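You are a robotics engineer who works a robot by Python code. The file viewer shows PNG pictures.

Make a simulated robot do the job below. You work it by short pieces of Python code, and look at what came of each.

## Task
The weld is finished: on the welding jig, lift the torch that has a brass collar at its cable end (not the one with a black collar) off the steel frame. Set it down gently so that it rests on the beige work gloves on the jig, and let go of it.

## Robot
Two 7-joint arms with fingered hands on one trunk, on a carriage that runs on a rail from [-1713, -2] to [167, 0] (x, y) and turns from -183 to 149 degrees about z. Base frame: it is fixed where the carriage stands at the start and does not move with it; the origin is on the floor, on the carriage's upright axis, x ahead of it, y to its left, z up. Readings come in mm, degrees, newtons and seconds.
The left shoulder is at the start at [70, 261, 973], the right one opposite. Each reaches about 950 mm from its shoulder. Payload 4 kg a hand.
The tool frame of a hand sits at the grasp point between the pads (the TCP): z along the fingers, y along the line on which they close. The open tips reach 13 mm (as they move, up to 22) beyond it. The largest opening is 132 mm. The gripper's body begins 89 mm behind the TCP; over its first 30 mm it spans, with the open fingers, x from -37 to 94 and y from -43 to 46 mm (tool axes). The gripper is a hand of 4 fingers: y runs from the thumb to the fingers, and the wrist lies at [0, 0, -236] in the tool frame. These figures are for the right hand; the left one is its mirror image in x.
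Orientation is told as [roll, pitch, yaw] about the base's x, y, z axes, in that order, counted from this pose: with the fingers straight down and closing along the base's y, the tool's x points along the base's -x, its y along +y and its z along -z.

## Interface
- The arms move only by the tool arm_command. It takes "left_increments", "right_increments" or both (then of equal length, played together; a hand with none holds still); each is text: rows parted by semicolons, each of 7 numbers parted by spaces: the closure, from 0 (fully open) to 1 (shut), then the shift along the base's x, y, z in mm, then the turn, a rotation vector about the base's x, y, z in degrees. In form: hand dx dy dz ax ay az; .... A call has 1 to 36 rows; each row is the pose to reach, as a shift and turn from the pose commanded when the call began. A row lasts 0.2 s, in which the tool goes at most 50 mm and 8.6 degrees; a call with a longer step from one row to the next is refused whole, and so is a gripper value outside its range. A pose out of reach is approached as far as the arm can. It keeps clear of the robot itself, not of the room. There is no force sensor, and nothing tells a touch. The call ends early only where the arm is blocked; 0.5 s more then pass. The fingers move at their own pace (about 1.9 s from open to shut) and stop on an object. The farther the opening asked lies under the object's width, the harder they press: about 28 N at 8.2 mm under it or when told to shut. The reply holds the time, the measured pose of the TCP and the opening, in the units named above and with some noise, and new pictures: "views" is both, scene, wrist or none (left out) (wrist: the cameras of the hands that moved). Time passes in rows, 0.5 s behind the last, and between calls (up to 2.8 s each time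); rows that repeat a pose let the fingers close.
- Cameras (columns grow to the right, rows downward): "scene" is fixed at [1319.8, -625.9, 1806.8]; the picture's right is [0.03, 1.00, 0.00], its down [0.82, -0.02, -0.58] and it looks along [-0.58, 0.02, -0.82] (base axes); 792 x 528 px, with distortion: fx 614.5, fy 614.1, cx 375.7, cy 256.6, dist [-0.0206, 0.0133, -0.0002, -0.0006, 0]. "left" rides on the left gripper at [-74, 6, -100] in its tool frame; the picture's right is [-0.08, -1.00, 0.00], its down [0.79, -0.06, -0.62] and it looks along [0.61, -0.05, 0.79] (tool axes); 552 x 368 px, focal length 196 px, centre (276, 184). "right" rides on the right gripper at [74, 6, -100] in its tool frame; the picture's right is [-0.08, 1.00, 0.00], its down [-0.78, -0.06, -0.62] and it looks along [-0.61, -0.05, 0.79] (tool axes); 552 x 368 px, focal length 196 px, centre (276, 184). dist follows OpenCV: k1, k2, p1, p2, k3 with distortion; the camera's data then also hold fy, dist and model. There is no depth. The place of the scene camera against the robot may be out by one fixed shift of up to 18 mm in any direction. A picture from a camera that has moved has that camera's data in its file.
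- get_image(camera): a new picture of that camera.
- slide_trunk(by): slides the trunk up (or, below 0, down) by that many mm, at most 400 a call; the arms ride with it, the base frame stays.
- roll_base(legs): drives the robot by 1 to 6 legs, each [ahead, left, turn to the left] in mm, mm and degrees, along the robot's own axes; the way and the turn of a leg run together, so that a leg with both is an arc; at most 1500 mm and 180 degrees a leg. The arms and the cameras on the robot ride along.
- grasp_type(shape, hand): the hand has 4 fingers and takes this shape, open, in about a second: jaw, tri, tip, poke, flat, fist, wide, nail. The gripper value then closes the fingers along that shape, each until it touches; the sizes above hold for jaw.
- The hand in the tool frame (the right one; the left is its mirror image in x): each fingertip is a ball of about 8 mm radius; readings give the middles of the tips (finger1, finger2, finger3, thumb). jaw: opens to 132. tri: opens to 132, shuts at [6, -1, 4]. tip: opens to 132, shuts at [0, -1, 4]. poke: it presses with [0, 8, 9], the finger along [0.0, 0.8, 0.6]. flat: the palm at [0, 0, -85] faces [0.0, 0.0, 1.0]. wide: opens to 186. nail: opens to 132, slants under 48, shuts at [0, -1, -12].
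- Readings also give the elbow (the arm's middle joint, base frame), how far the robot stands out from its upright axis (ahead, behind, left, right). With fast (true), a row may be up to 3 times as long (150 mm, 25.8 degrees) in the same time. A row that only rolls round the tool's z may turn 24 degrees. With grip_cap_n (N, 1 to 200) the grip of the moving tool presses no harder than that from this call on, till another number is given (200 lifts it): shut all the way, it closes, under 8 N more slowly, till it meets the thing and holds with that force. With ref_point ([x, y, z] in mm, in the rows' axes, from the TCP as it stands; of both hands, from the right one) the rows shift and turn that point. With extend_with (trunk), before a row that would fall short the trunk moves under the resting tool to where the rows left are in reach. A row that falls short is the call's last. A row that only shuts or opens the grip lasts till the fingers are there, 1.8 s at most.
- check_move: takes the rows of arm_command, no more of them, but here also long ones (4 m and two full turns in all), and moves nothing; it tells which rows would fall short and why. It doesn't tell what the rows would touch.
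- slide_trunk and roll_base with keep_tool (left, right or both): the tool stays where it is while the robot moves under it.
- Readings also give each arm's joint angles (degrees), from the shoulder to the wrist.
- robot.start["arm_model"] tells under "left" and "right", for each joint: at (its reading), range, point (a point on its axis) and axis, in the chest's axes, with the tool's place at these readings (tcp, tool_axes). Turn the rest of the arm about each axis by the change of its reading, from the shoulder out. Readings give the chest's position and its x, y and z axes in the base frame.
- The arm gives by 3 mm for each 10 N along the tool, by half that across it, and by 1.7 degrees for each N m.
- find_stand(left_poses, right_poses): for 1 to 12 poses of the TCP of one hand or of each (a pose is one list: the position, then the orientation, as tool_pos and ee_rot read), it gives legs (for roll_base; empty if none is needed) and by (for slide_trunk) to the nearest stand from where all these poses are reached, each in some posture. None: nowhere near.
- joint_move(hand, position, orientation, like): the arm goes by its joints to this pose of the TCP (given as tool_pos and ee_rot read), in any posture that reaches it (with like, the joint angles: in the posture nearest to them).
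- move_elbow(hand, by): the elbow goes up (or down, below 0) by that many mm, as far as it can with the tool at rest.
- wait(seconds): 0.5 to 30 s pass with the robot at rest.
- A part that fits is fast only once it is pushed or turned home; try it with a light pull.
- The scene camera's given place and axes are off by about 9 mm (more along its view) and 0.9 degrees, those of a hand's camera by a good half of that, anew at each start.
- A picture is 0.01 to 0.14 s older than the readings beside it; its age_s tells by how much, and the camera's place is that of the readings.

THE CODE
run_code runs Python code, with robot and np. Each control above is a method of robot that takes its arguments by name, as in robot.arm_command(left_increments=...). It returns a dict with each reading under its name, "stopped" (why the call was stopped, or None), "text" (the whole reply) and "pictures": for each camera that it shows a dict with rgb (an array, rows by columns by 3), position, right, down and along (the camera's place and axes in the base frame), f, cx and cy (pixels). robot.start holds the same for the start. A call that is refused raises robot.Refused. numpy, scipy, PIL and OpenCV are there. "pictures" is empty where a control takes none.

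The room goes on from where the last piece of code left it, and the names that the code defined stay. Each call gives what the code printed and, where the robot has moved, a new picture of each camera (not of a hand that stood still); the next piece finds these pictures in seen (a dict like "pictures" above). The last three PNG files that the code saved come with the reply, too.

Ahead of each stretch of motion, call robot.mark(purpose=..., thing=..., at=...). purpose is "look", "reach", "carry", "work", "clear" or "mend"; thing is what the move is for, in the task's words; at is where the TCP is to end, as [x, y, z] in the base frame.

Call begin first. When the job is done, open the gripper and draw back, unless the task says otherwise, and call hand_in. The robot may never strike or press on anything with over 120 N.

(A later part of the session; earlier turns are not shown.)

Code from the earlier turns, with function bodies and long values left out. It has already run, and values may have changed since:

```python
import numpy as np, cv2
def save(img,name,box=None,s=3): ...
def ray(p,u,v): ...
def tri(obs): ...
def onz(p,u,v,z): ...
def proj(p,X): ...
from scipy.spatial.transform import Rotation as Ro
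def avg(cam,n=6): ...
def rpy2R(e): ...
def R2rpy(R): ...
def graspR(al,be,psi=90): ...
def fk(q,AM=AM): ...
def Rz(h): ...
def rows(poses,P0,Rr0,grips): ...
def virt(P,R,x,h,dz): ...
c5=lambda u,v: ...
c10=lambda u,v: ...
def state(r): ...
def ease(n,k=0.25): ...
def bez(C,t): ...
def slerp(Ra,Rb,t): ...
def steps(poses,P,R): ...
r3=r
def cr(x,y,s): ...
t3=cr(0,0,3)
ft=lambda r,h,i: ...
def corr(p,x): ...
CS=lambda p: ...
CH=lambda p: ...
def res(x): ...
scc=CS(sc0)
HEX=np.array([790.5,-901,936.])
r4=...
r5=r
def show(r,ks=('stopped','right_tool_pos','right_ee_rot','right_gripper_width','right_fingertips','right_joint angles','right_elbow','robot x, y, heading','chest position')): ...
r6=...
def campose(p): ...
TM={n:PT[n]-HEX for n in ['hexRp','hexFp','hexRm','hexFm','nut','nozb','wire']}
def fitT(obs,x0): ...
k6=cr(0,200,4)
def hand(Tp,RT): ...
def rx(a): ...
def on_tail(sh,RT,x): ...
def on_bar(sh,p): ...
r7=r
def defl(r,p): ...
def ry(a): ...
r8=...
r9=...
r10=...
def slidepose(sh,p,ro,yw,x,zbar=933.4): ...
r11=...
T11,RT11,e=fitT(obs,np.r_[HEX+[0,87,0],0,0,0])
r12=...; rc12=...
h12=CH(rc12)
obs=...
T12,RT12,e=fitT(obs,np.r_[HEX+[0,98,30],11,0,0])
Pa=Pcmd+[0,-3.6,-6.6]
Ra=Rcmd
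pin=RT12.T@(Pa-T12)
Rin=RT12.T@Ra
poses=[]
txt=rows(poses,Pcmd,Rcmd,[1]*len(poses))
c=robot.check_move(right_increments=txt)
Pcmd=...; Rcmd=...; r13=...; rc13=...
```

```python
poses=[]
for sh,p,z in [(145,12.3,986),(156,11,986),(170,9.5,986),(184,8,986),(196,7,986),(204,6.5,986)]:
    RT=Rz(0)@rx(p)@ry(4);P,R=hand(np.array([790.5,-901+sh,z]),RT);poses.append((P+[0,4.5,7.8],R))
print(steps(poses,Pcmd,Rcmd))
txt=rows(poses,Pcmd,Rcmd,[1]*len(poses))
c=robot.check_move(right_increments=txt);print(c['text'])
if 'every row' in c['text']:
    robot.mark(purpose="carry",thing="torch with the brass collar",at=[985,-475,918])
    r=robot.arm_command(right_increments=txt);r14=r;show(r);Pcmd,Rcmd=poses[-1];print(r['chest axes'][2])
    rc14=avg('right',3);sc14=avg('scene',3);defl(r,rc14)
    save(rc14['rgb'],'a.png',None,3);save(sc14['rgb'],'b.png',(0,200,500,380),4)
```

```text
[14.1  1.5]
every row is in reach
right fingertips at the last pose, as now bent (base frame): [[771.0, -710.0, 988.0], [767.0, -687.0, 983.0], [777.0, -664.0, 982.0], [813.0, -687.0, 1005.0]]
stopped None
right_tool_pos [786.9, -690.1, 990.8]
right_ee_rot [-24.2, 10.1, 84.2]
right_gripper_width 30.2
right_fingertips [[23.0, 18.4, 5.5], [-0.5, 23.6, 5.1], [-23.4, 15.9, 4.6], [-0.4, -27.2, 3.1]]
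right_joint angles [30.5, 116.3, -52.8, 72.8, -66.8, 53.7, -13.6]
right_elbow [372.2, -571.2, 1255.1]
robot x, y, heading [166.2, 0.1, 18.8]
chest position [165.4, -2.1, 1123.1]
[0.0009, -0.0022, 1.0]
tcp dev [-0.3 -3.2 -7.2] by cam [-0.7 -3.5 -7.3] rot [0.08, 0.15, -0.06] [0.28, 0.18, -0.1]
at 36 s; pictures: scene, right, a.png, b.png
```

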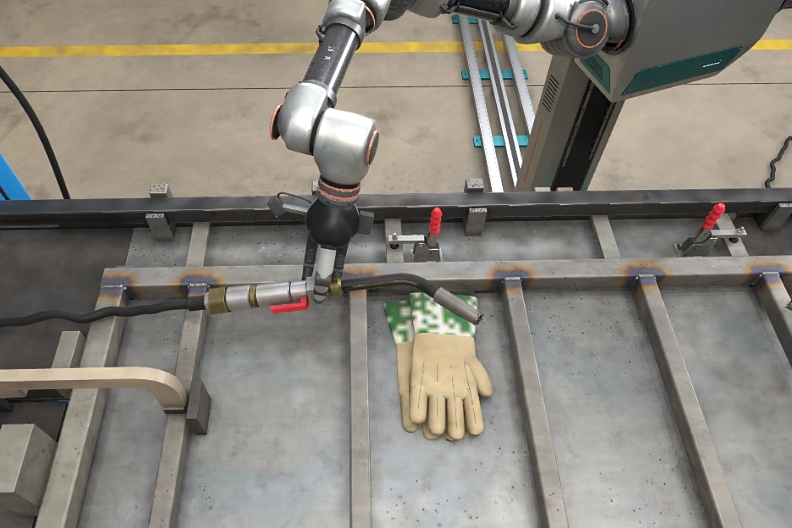

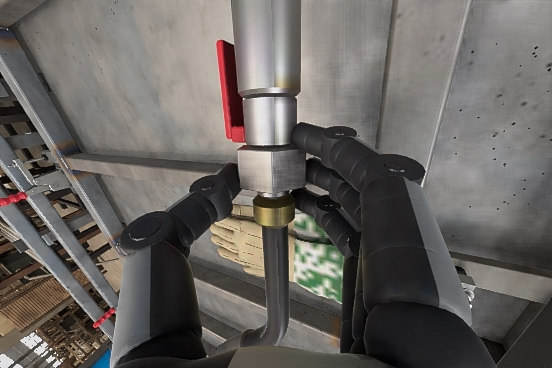

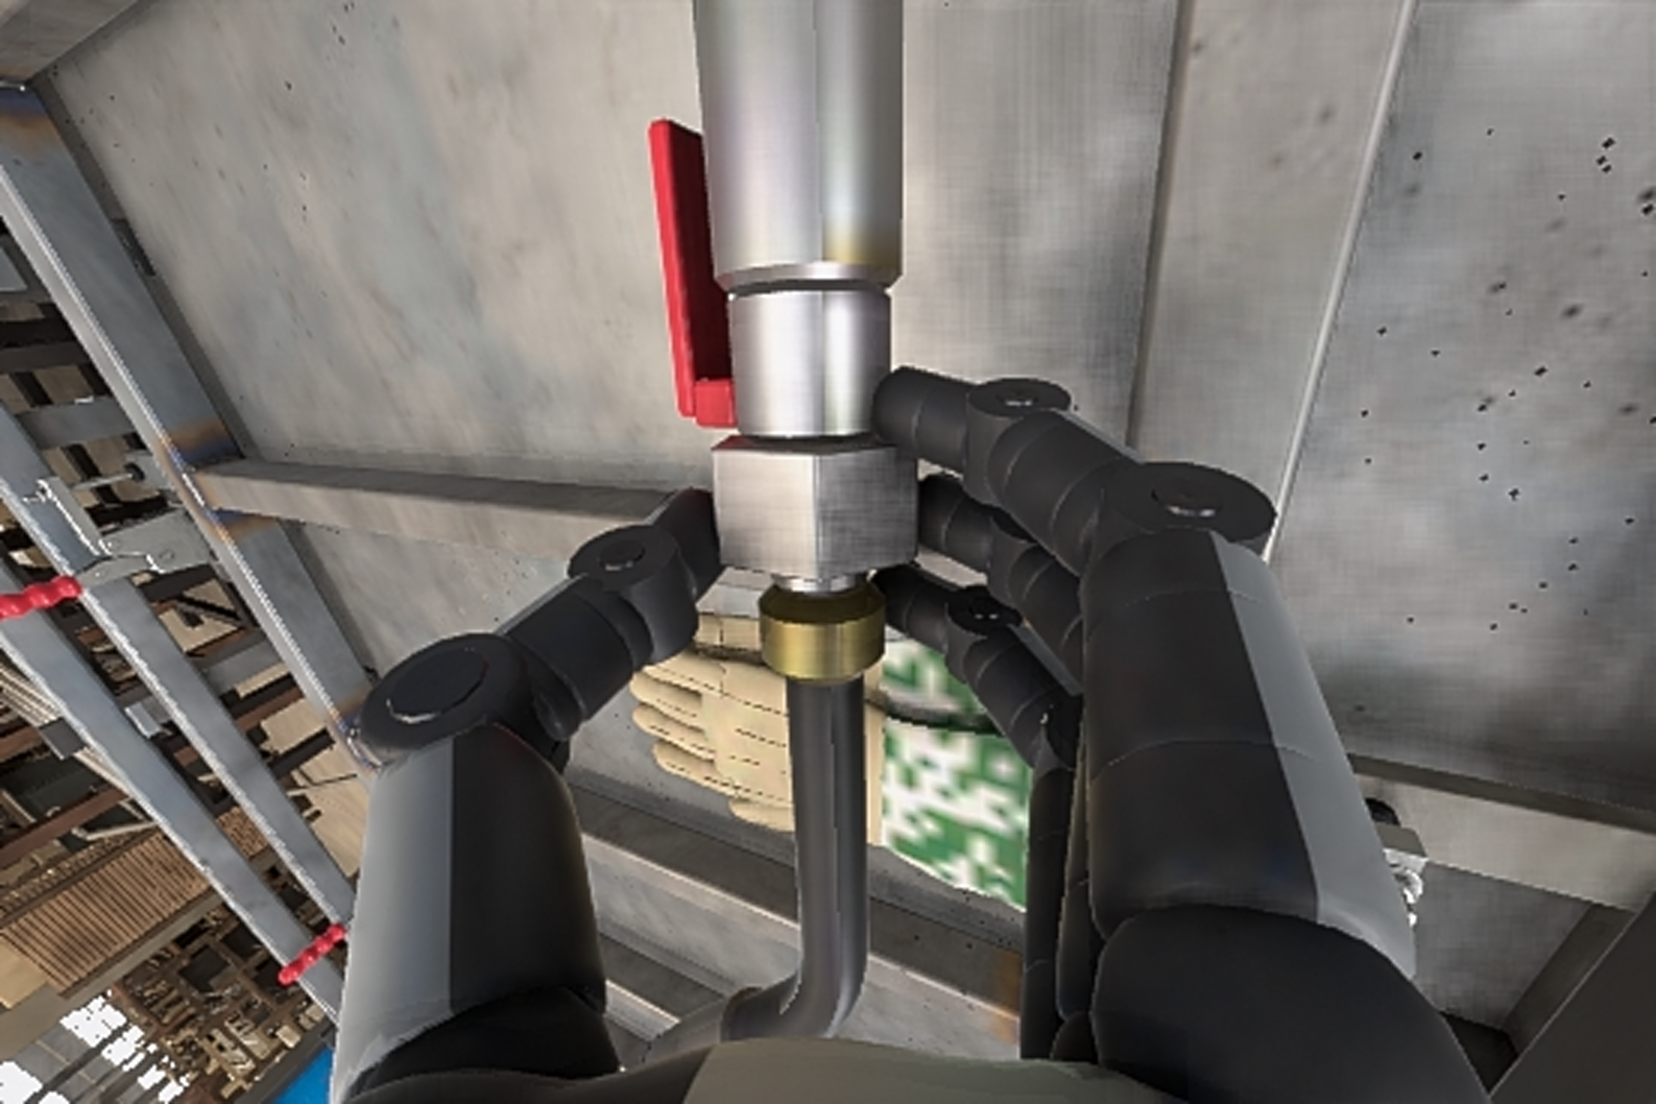

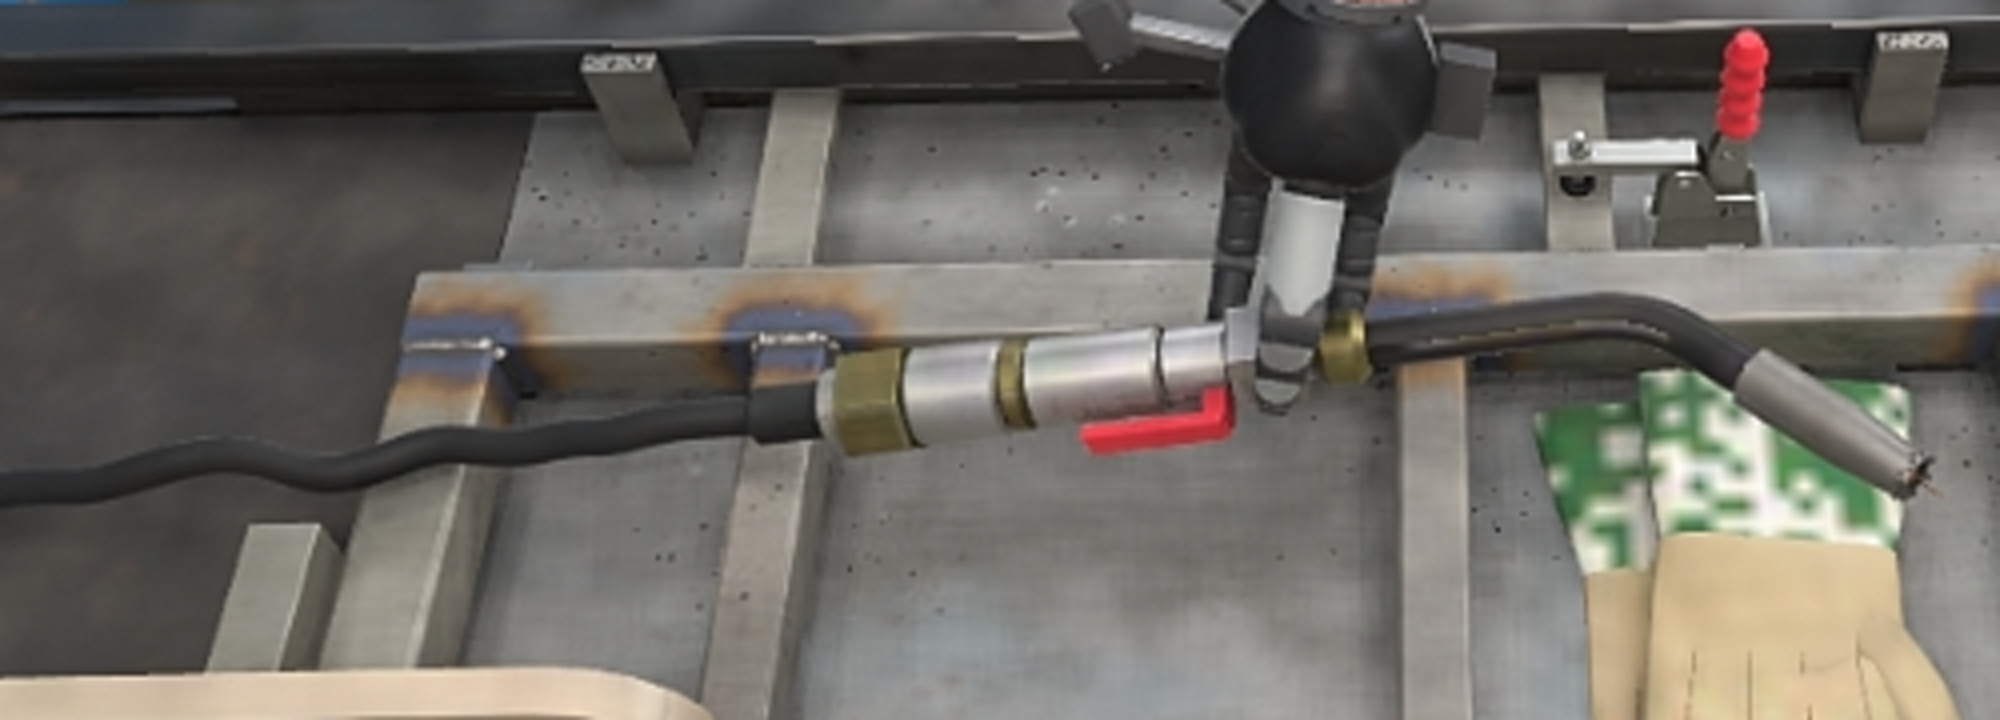

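```python
h14=CH(rc14)
obs=[(h14,'nozb',t3(727,1028),.15),(h14,'nut',t3(821,620),.4),(h14,'hexRp',t3(713,451),.5),(h14,'hexFm',t3(818,578),.5),(h14,'hexRm',t3(815,455),.5),(h14,'hexFp',t3(722,568),.5),
(scc,'tail',k6(750,416),1),(scc,'wire',k6(1944,496),1),(scc,'nozb',k6(1746,373),1),(scc,'nut',k6(1345,347),1),(scc,'collar',k6(873,402),.7),(scc,'ring',k6(1013,383),.7)]
T14,RT14,e=fitT(obs,np.r_[HEX+[0,204,50],11,0,0]);print(T14,Ro.from_matrix(RT14).as_euler('yxz',degrees=True),e)
for n in ['tail','collar','ring','nozb','wire']:print(n,T14+RT14@TM[n])
Pa=Pcmd+[-.5,-3.4,-7.2];Ra=Rcmd
print(RT14.T@(Pa-T14),np.round(RT14.T@Ra[:,2],3).tolist(),np.round(Rin[:,2],3).tolist())
h13=CH(rc13)
obs=[(h13,'nozb',t3(745,1000),.3),(h13,'nut',t3(824,619),.4),(h13,'hexRp',t3(709,455),.5),(h13,'hexFm',t3(819,587),.5),(h13,'hexRm',t3(810,462),.5),(h13,'hexFp',t3(723,572),.5),
(scc,'tail',k6(596,425),1),(scc,'wire',k6(1755,493),1),(scc,'nozb',k6(1567,367),1),(scc,'nut',k6(1170,348),1),(scc,'collar',k6(711,411),.7),(scc,'ring',k6(847,392),.7)]
T13,RT13,e=fitT(obs,np.r_[HEX+[0,139,50],11,0,0]);print(T13,Ro.from_matrix(RT13).as_euler('yxz',degrees=True),T13+RT13@TM['tail'])
for u,v in [(650,425),(520,445),(450,442),(330,475),(220,453),(100,485),(0,488)]:
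    o,dd=ray(scc,*k6(u,v));print([ (o+dd*(x-o[0])/dd[0]).round().tolist() for x in (785,795)])
```

```text
[ 790.7 -695.2  984.6] [ 4.3 10.   0. ] [ 0.8  0.1 -0.1 -0.3 -0.5  0.4  0.3  0.2  0.1 -0.5 -0.3 -0.5  0.2 -0.1
 -0.3 -0.1  1.1  0.1 -0.3 -0.3 -0.1 -0.1  0.9  0.2]
tail [ 790.9 -907.   947.4]
collar [ 790.9 -856.3  956.3]
ring [ 790.8 -796.7  966.8]
nozb [ 824.8 -513.6 1018. ]
wire [ 881.5 -449.7 1023.4]
[-4.4  5.9  4.9] [0.457, -0.354, -0.816] [0.454, -0.302, -0.839]
[ 790.4 -762.8  985. ] [ 7.3 12.8 -0.5] [ 788.7 -972.5  937.3]
[[785.0, -953.0, 932.0], [795.0, -946.0, 948.0]]
[[785.0, -1010.0, 918.0], [795.0, -1003.0, 935.0]]
[[785.0, -1038.0, 922.0], [795.0, -1030.0, 938.0]]
[[785.0, -1096.0, 897.0], [795.0, -1087.0, 914.0]]
[[785.0, -1134.0, 916.0], [795.0, -1124.0, 933.0]]
[[785.0, -1195.0, 892.0], [795.0, -1184.0, 909.0]]
[[785.0, -1237.0, 891.0], [795.0, -1225.0, 908.0]]
at 36 s; pictures: none, as the robot has not moved
```

```python
pin=RT14.T@(Pa-T14);Rin=RT14.T@Ra
poses=[]
for y,z,p,ro,dy,dz in [(-695.8,980,9.3,5,3.4,7.2),(-697,968,7.6,7,3.4,7.2),(-698,954,5.6,9.5,3.2,7),(-699,943,3.8,12,2.8,6.3),(-699.5,935,2,14,2.4,5.5),(-700,930,.6,15.5,2,5),(-700,927,-.3,16,1.5,3.5),(-700,926.2,-.5,16,1,1.5),(-700,926.2,-.5,16,.5,0)]:
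    RT=rx(p)@ry(ro);Tp=np.array([792,y,z]);P,R=hand(Tp,RT);poses.append((P+[.3,dy,dz],R));print(Tp+RT@TM['tail'],Tp+RT@TM['wire'],R2rpy(R))
print(steps(poses,Pcmd,Rcmd))
txt=rows(poses,Pcmd,Rcmd,[1]*len(poses))
c=robot.check_move(right_increments=txt);print(c['text'])
if 'every row' in c['text']:
    robot.mark(purpose="mend",thing="torch with the brass collar",at=[float(v) for v in poses[-1][0]])
    r=robot.arm_command(right_increments=txt);r15=r;show(r);Pcmd,Rcmd=poses[-1];print(r['chest axes'][2])
    rc15=avg('right',3);sc15=avg('scene',3);defl(r,rc15)
    save(rc15['rgb'],'a.png',None,3);save(sc15['rgb'],'b.png',(0,200,500,380),4)
```

```text
[ 792.  -908.   945.3] [ 882.9 -449.7 1014.9] [-23.8  10.9  84.4]
[ 792.  -910.1  939.6] [ 882.7 -449.6  992.5] [-21.9  12.8  85.1]
[ 792. -912.  933.] [ 882.2 -449.5  965.9] [-19.5  14.9  85.9]
[ 792.  -913.5  928.8] [ 881.6 -450.   943.2] [-17.   16.9  86.8]
[ 792.  -914.4  927.5] [ 881.  -450.5  924.2] [-15.   18.8  87.5]
[ 792.  -915.   927.7] [ 880.5 -451.3  910.8] [-13.5  20.3  88.1]
[ 792.  -915.   928.1] [ 880.3 -451.6  903.2] [-13.   21.2  88.3]
[ 792.  -915.   928.1] [ 880.3 -451.7  901.5] [-13.   21.4  88.3]
[ 792.  -915.   928.1] [ 880.3 -451.7  901.5] [-13.   21.4  88.3]
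[14.3  3.2]
every row is in reach
right fingertips at the last pose, as now bent (base frame): [[772.0, -717.0, 930.0], [767.0, -696.0, 922.0], [775.0, -674.0, 915.0], [816.0, -692.0, 934.0]]
stopped None
right_tool_pos [788.9, -693.8, 930.6]
right_ee_rot [-12.8, 21.0, 88.5]
right_gripper_width 30.3
right_fingertips [[23.0, 18.4, 5.5], [-0.5, 23.6, 5.1], [-23.4, 15.9, 4.6], [-0.4, -27.2, 3.1]]
right_joint angles [12.0, 112.5, -41.0, 71.1, -79.1, 56.6, -7.3]
right_elbow [424.5, -558.5, 1248.7]
robot x, y, heading [166.2, 0.1, 18.8]
chest position [166.2, -0.4, 1121.5]
[0.0005, -0.0006, 1.0]
tcp dev [-0.5 -0.2 -1.5] by cam [-0.6 -0.4  0.2] rot [0.37, 0.19, 0.16] [0.38, 0.23, -0.01]
at 38 s; pictures: scene, right, a.png, b.png
```

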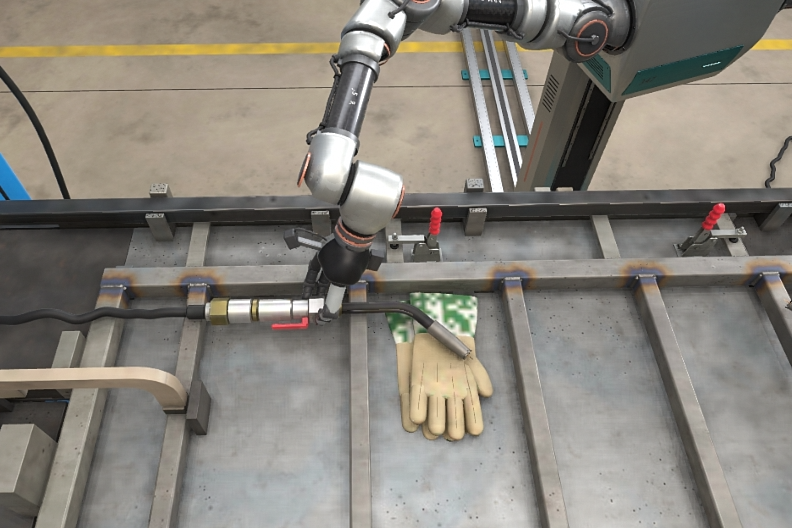

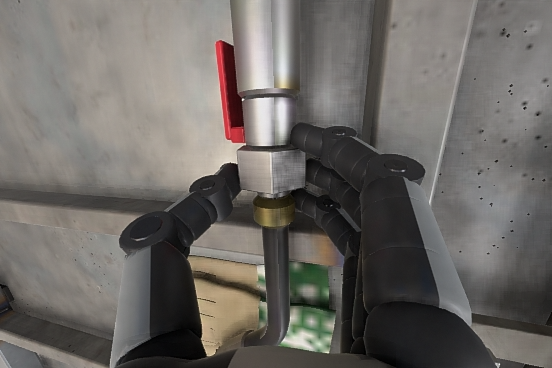

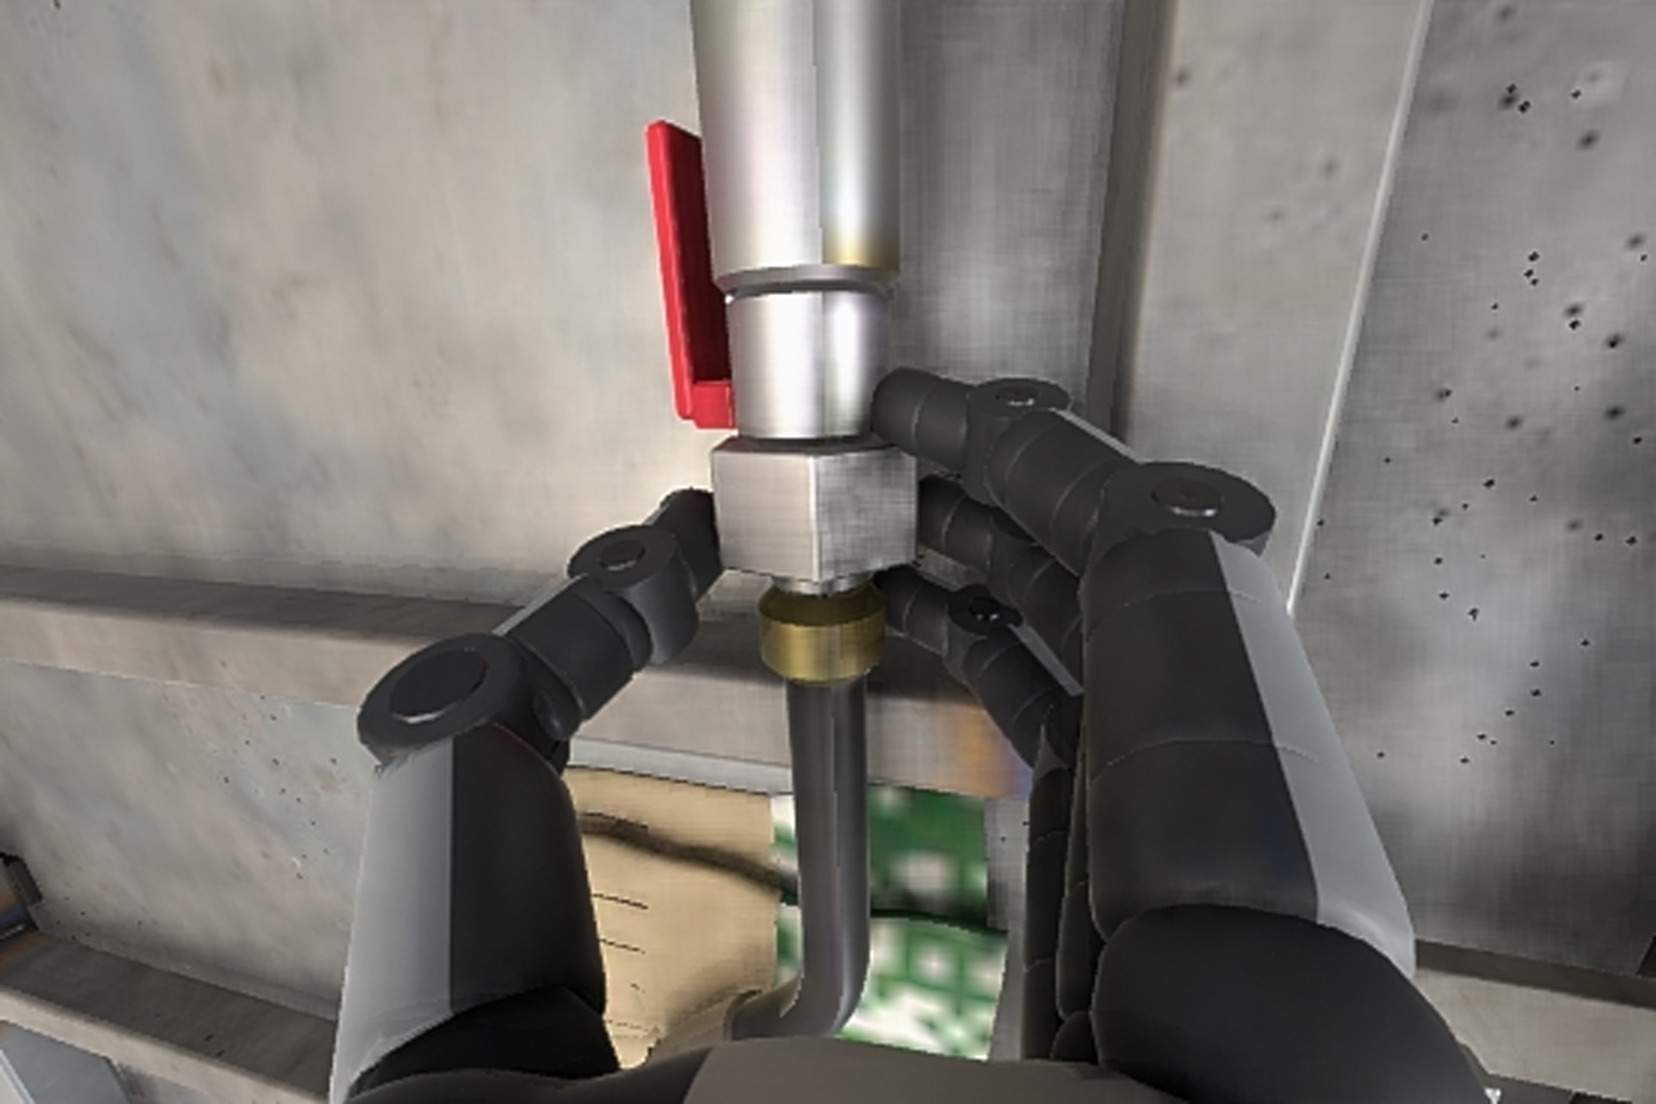

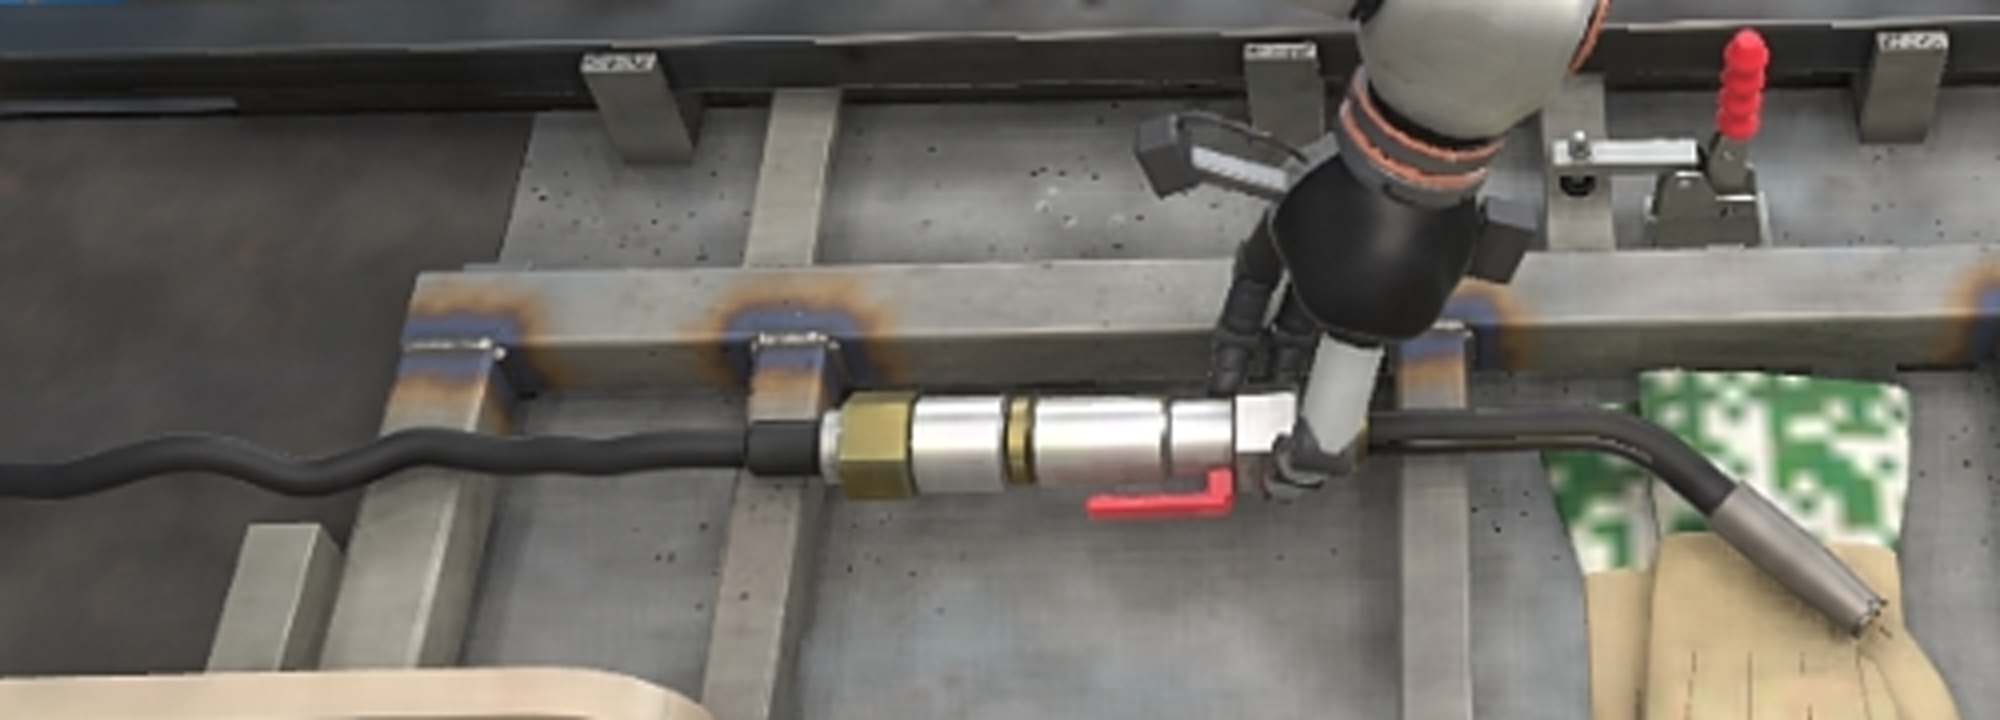

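```python
h15=CH(rc15)
obs=[(h15,'nut',t3(822,622),.4),(h15,'hexRp',t3(711,452),.5),(h15,'hexFm',t3(817,583),.5),(h15,'hexRm',t3(812,457),.5),(h15,'hexFp',t3(722,570),.5),
(scc,'tail',k6(747,447),1),(scc,'wire',k6(1888,634),1),(scc,'nozb',k6(1726,500),1),(scc,'collar',k6(876,446),.7),(scc,'ring',k6(1020,440),.7)]
T15,RT15,e=fitT(obs,np.r_[792,-700,926,0,16,0]);print(T15,Ro.from_matrix(RT15).as_euler('yxz',degrees=True),e,T15+RT15@TM['tail'],T15+RT15@TM['wire'])
Rg3=graspR(.19,.05);M3=T15+RT15@[0,-85,0];Pg3=M3-5*Rg3[:,2]+[0,0,-1.5]
Pn=Pg3-42*Rg3[:,2]
print(Pg3,np.hypot(*((Pg3-236*Rg3[:,2])[:2]-[166,0])))
P1=Pcmd-10*Rcmd[:,2]
poses=[(Pcmd,Rcmd),(P1,Rcmd)]
ts=[.16,.34,.53,.72,.87,.96,1]
poses+=[(bez([P1,P1-35*Rcmd[:,2],Pn+[0,35,8],Pn],t),slerp(Rcmd,Rg3,t)) for t in ts]
grips=[.56,.54]+[.52]*len(ts)
print(steps(poses,Pcmd,Rcmd))
for (P,R),g in zip(poses,grips):
    hh=8+66*(1-g);print(P,[np.round(P+R@np.array(X)).tolist() for X in ([23,hh,5],[-23,hh,5],[0,-hh,4])])
txt=rows(poses,Pcmd,Rcmd,grips)
c=robot.check_move(right_increments=txt);print(c['text'])
if 'every row' in c['text']:
    robot.mark(purpose="mend",thing="torch with the brass collar",at=[float(v) for v in Pg3])
    r=robot.arm_command(right_increments=txt);r16=r;show(r);Pcmd,Rcmd=poses[-1];print(r['chest axes'][2])
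    rc16=avg('right',3);sc16=avg('scene',3);defl(r,rc16)
    save(rc16['rgb'],'a.png',None,3);save(sc16['rgb'],'b.png',(0,200,500,380),4)
```

```text
[ 790.8 -699.1  926.6] [20.9  0.2  0.5] [ 0.4  0.   0.2  0.6 -0.2 -0.1 -0.2 -0.4  0.1 -0.7 -0.3  0.1  1.5  0.4
  0.5 -0.3 -0.7 -0.4  0.1 -0.1] [ 792.7 -914.1  925.7] [ 874.5 -449.7  897.6]
[ 791.3 -783.1  929.6] 959.8879289617063
[23.6  2.7]
[ 789.4 -693.6  932.1] [[754.0, -719.0, 928.0], [755.0, -676.0, 911.0], [826.0, -693.0, 936.0]]
[ 787.3 -689.9  941.2] [[750.0, -715.0, 937.0], [752.0, -672.0, 920.0], [826.0, -689.0, 946.0]]
[ 784.9 -689.2  954.5] [[746.0, -714.0, 950.0], [747.0, -671.0, 935.0], [825.0, -689.0, 958.0]]
[ 784.5 -699.1  965.1] [[746.0, -724.0, 961.0], [747.0, -680.0, 947.0], [824.0, -699.0, 968.0]]
[ 785.7 -718.1  971.6] [[747.0, -742.0, 968.0], [747.0, -698.0, 956.0], [826.0, -718.0, 973.0]]
[ 787.5 -741.5  974. ] [[748.0, -765.0, 971.0], [749.0, -721.0, 960.0], [827.0, -742.0, 974.0]]
[ 788.7 -760.3  973.2] [[749.0, -784.0, 970.0], [750.0, -739.0, 961.0], [829.0, -761.0, 972.0]]
[ 789.1 -770.8  971.7] [[750.0, -794.0, 969.0], [750.0, -749.0, 960.0], [829.0, -772.0, 970.0]]
[ 789.2 -775.1  970.8] [[750.0, -799.0, 968.0], [750.0, -754.0, 960.0], [829.0, -776.0, 969.0]]
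every row is in reach
right fingertips at the last pose, as now bent (base frame): [[771.0, -798.0, 968.0], [765.0, -775.0, 964.0], [773.0, -753.0, 960.0], [816.0, -775.0, 968.0]]
stopped None
right_tool_pos [790.3, -774.9, 970.8]
right_ee_rot [-3.2, 10.9, 89.4]
right_gripper_width 62.7
right_fingertips [[23.5, 39.8, 5.0], [0.3, 40.8, 5.0], [-22.4, 38.7, 4.5], [0.1, -40.6, 4.1]]
right_joint angles [-28.1, 106.6, -6.3, 26.7, -58.2, 78.8, -40.9]
right_elbow [501.9, -537.9, 1198.7]
robot x, y, heading [166.2, 0.1, 18.8]
chest position [165.9, 0.1, 1121.5]
[0.0002, -0.0001, 1.0]
tcp dev [ 1.1  0.2 -0. ] by cam [-0.1 -0.9  0.3] rot [0.04, -0.22, 0.01] [0.06, -0.15, -0.08]
at 42 s; pictures: scene, right, a.png, b.png
```

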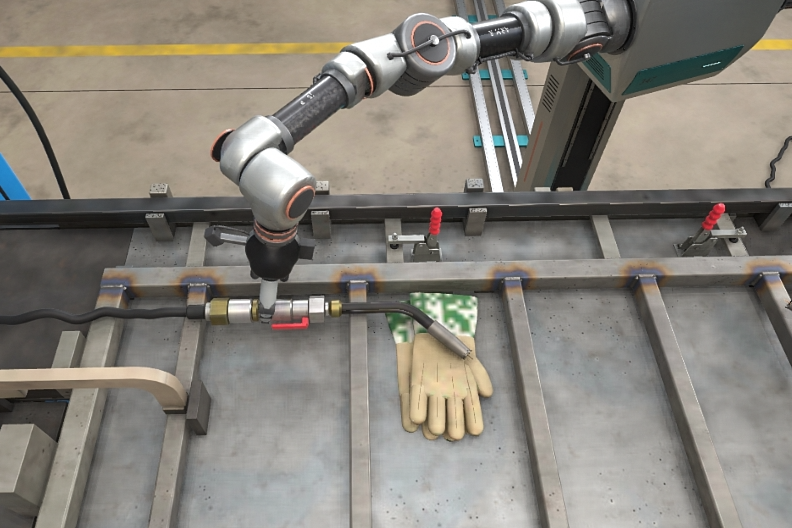

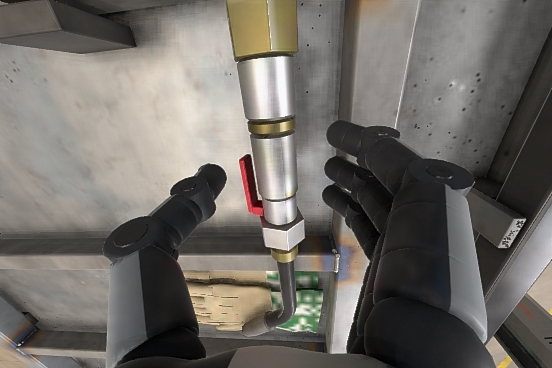

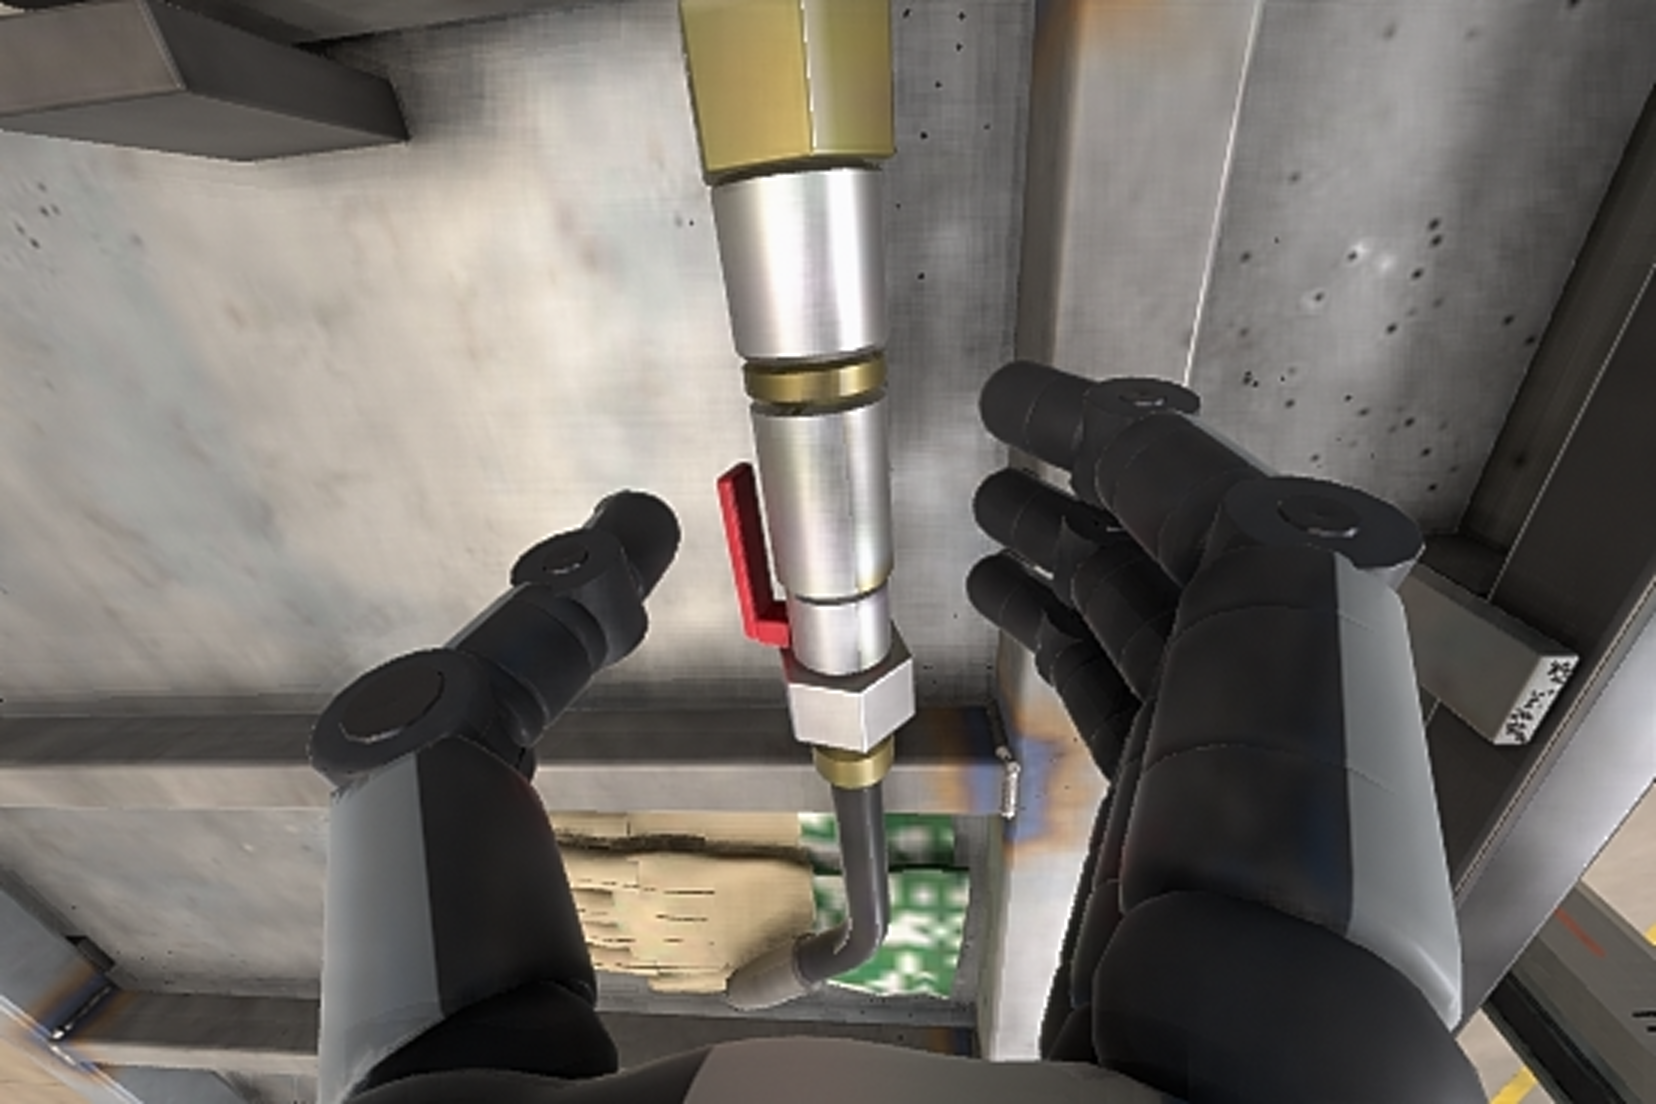

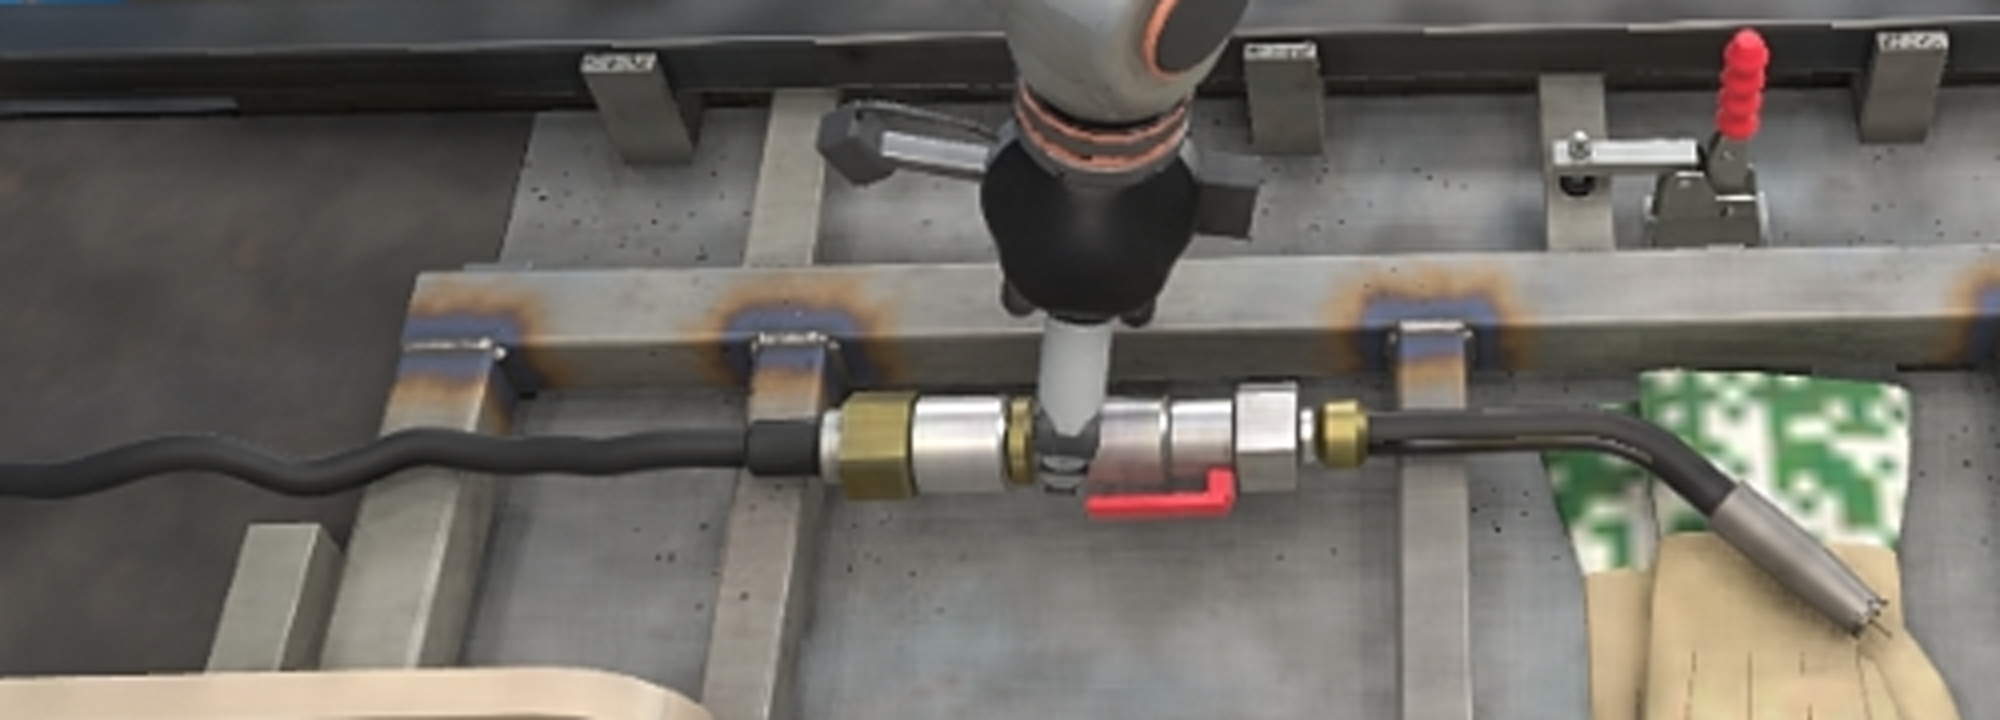

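```python
h16=CH(rc16)
obs=[(h16,'hexRp',t3(788,682),.5),(h16,'hexFm',t3(866,753),.5),(h16,'hexRm',t3(862,692),.5),(h16,'hexFp',t3(797,741),.5),(h16,'nozb',t3(800,962),.3),
(scc,'tail',k6(747,447),1),(scc,'wire',k6(1888,634),1),(scc,'nozb',k6(1726,500),1),(scc,'collar',k6(876,446),.7),(scc,'ring',k6(1020,440),.7),(scc,'nut',k6(1343,434),1),(scc,'hexRp',k6(1237,450),1),(scc,'hexFp',k6(1296,450),1)]
T16,RT16,e=fitT(obs,np.r_[792,-700,926,0,16,0]);print(T16,Ro.from_matrix(RT16).as_euler('yxz',degrees=True),e)
Xt,er=tri([(h16,*t3(728,476)),(scc,*k6(1088,503))]);print('trigger end',RT16.T@(Xt-T16),er)
for v,uL,uR in [(250,721,885),(500,764,890)]:
    o,dd=ray(h16,*t3((uL+uR)/2,v));print(onz(h16,*t3((uL+uR)/2,v),T16[2]))
M3=T16+RT16@[0,-85,0];Pg3=M3-5*Rg3[:,2]+[0,0,-1.5];print(Pg3)
ts=ease(5,.4)
poses=[(Pcmd+(Pg3-Pcmd)*t,Rg3) for t in ts];grips=[.52,.53,.55,.57,.58]
poses+=[poses[-1]];grips+=[1]
txt=rows(poses,Pcmd,Rcmd,grips)
c=robot.check_move(right_increments=txt);print(c['text'])
if 'every row' in c['text'] and -75<(RT16.T@(Xt-T16))[1]<-66:
    robot.mark(purpose="reach",thing="torch with the brass collar",at=[float(v) for v in Pg3])
    r=robot.arm_command(right_increments=txt);r17=r;show(r);Pcmd,Rcmd=poses[-1];print(r['chest axes'][2])
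    rc17=avg('right',3);sc17=avg('scene',3);defl(r,rc17)
    save(rc17['rgb'],'a.png',None,3);save(sc17['rgb'],'b.png',(0,200,500,380),4)
```

```text
[ 791.  -699.5  926.4] [18.9  0.6  0.2] [ 0.1  0.  -0.4 -0.5 -0.4 -0.2 -0.1 -0.7  0.7  0.5 -0.3  0.1  1.6  0.7
  0.3 -0.1 -0.7 -0.4 -0.  -0.  -0.2 -0.9  0.4 -0.1 -0.  -0.3]
trigger end [ 28.7 -73.    9.2] [np.float64(0.12000516173199754), np.float64(0.12000516173211331)]
[ 793.6 -828.   926.4]
[ 793.2 -764.   926.4]
[ 791.  -783.5  928.8]
every row is in reach
right fingertips at the last pose, as now bent (base frame): [[752.0, -806.0, 925.0], [751.0, -784.0, 921.0], [752.0, -761.0, 917.0], [832.0, -784.0, 926.0]]
stopped None
right_tool_pos [790.6, -783.9, 926.3]
right_ee_rot [-2.9, 11.2, 89.4]
right_gripper_width 29.9
right_fingertips [[23.8, 22.8, 5.8], [1.1, 22.0, 5.1], [-23.2, 21.1, 4.6], [0.1, -23.8, 2.9]]
right_joint angles [-40.0, 105.0, -2.4, 24.1, -51.9, 74.8, -42.7]
right_elbow [511.6, -538.8, 1175.2]
robot x, y, heading [166.2, 0.1, 18.8]
chest position [166.1, -0.5, 1121.4]
[0.0004, -0.0007, 1.0]
tcp dev [-0.4 -0.4 -2.5] by cam [-0.8 -1.   0.3] rot [-0.26, 0.07, -0.05] [-0.07, 0.12, -0.22]
at 46 s; pictures: scene, right, a.png, b.png
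```

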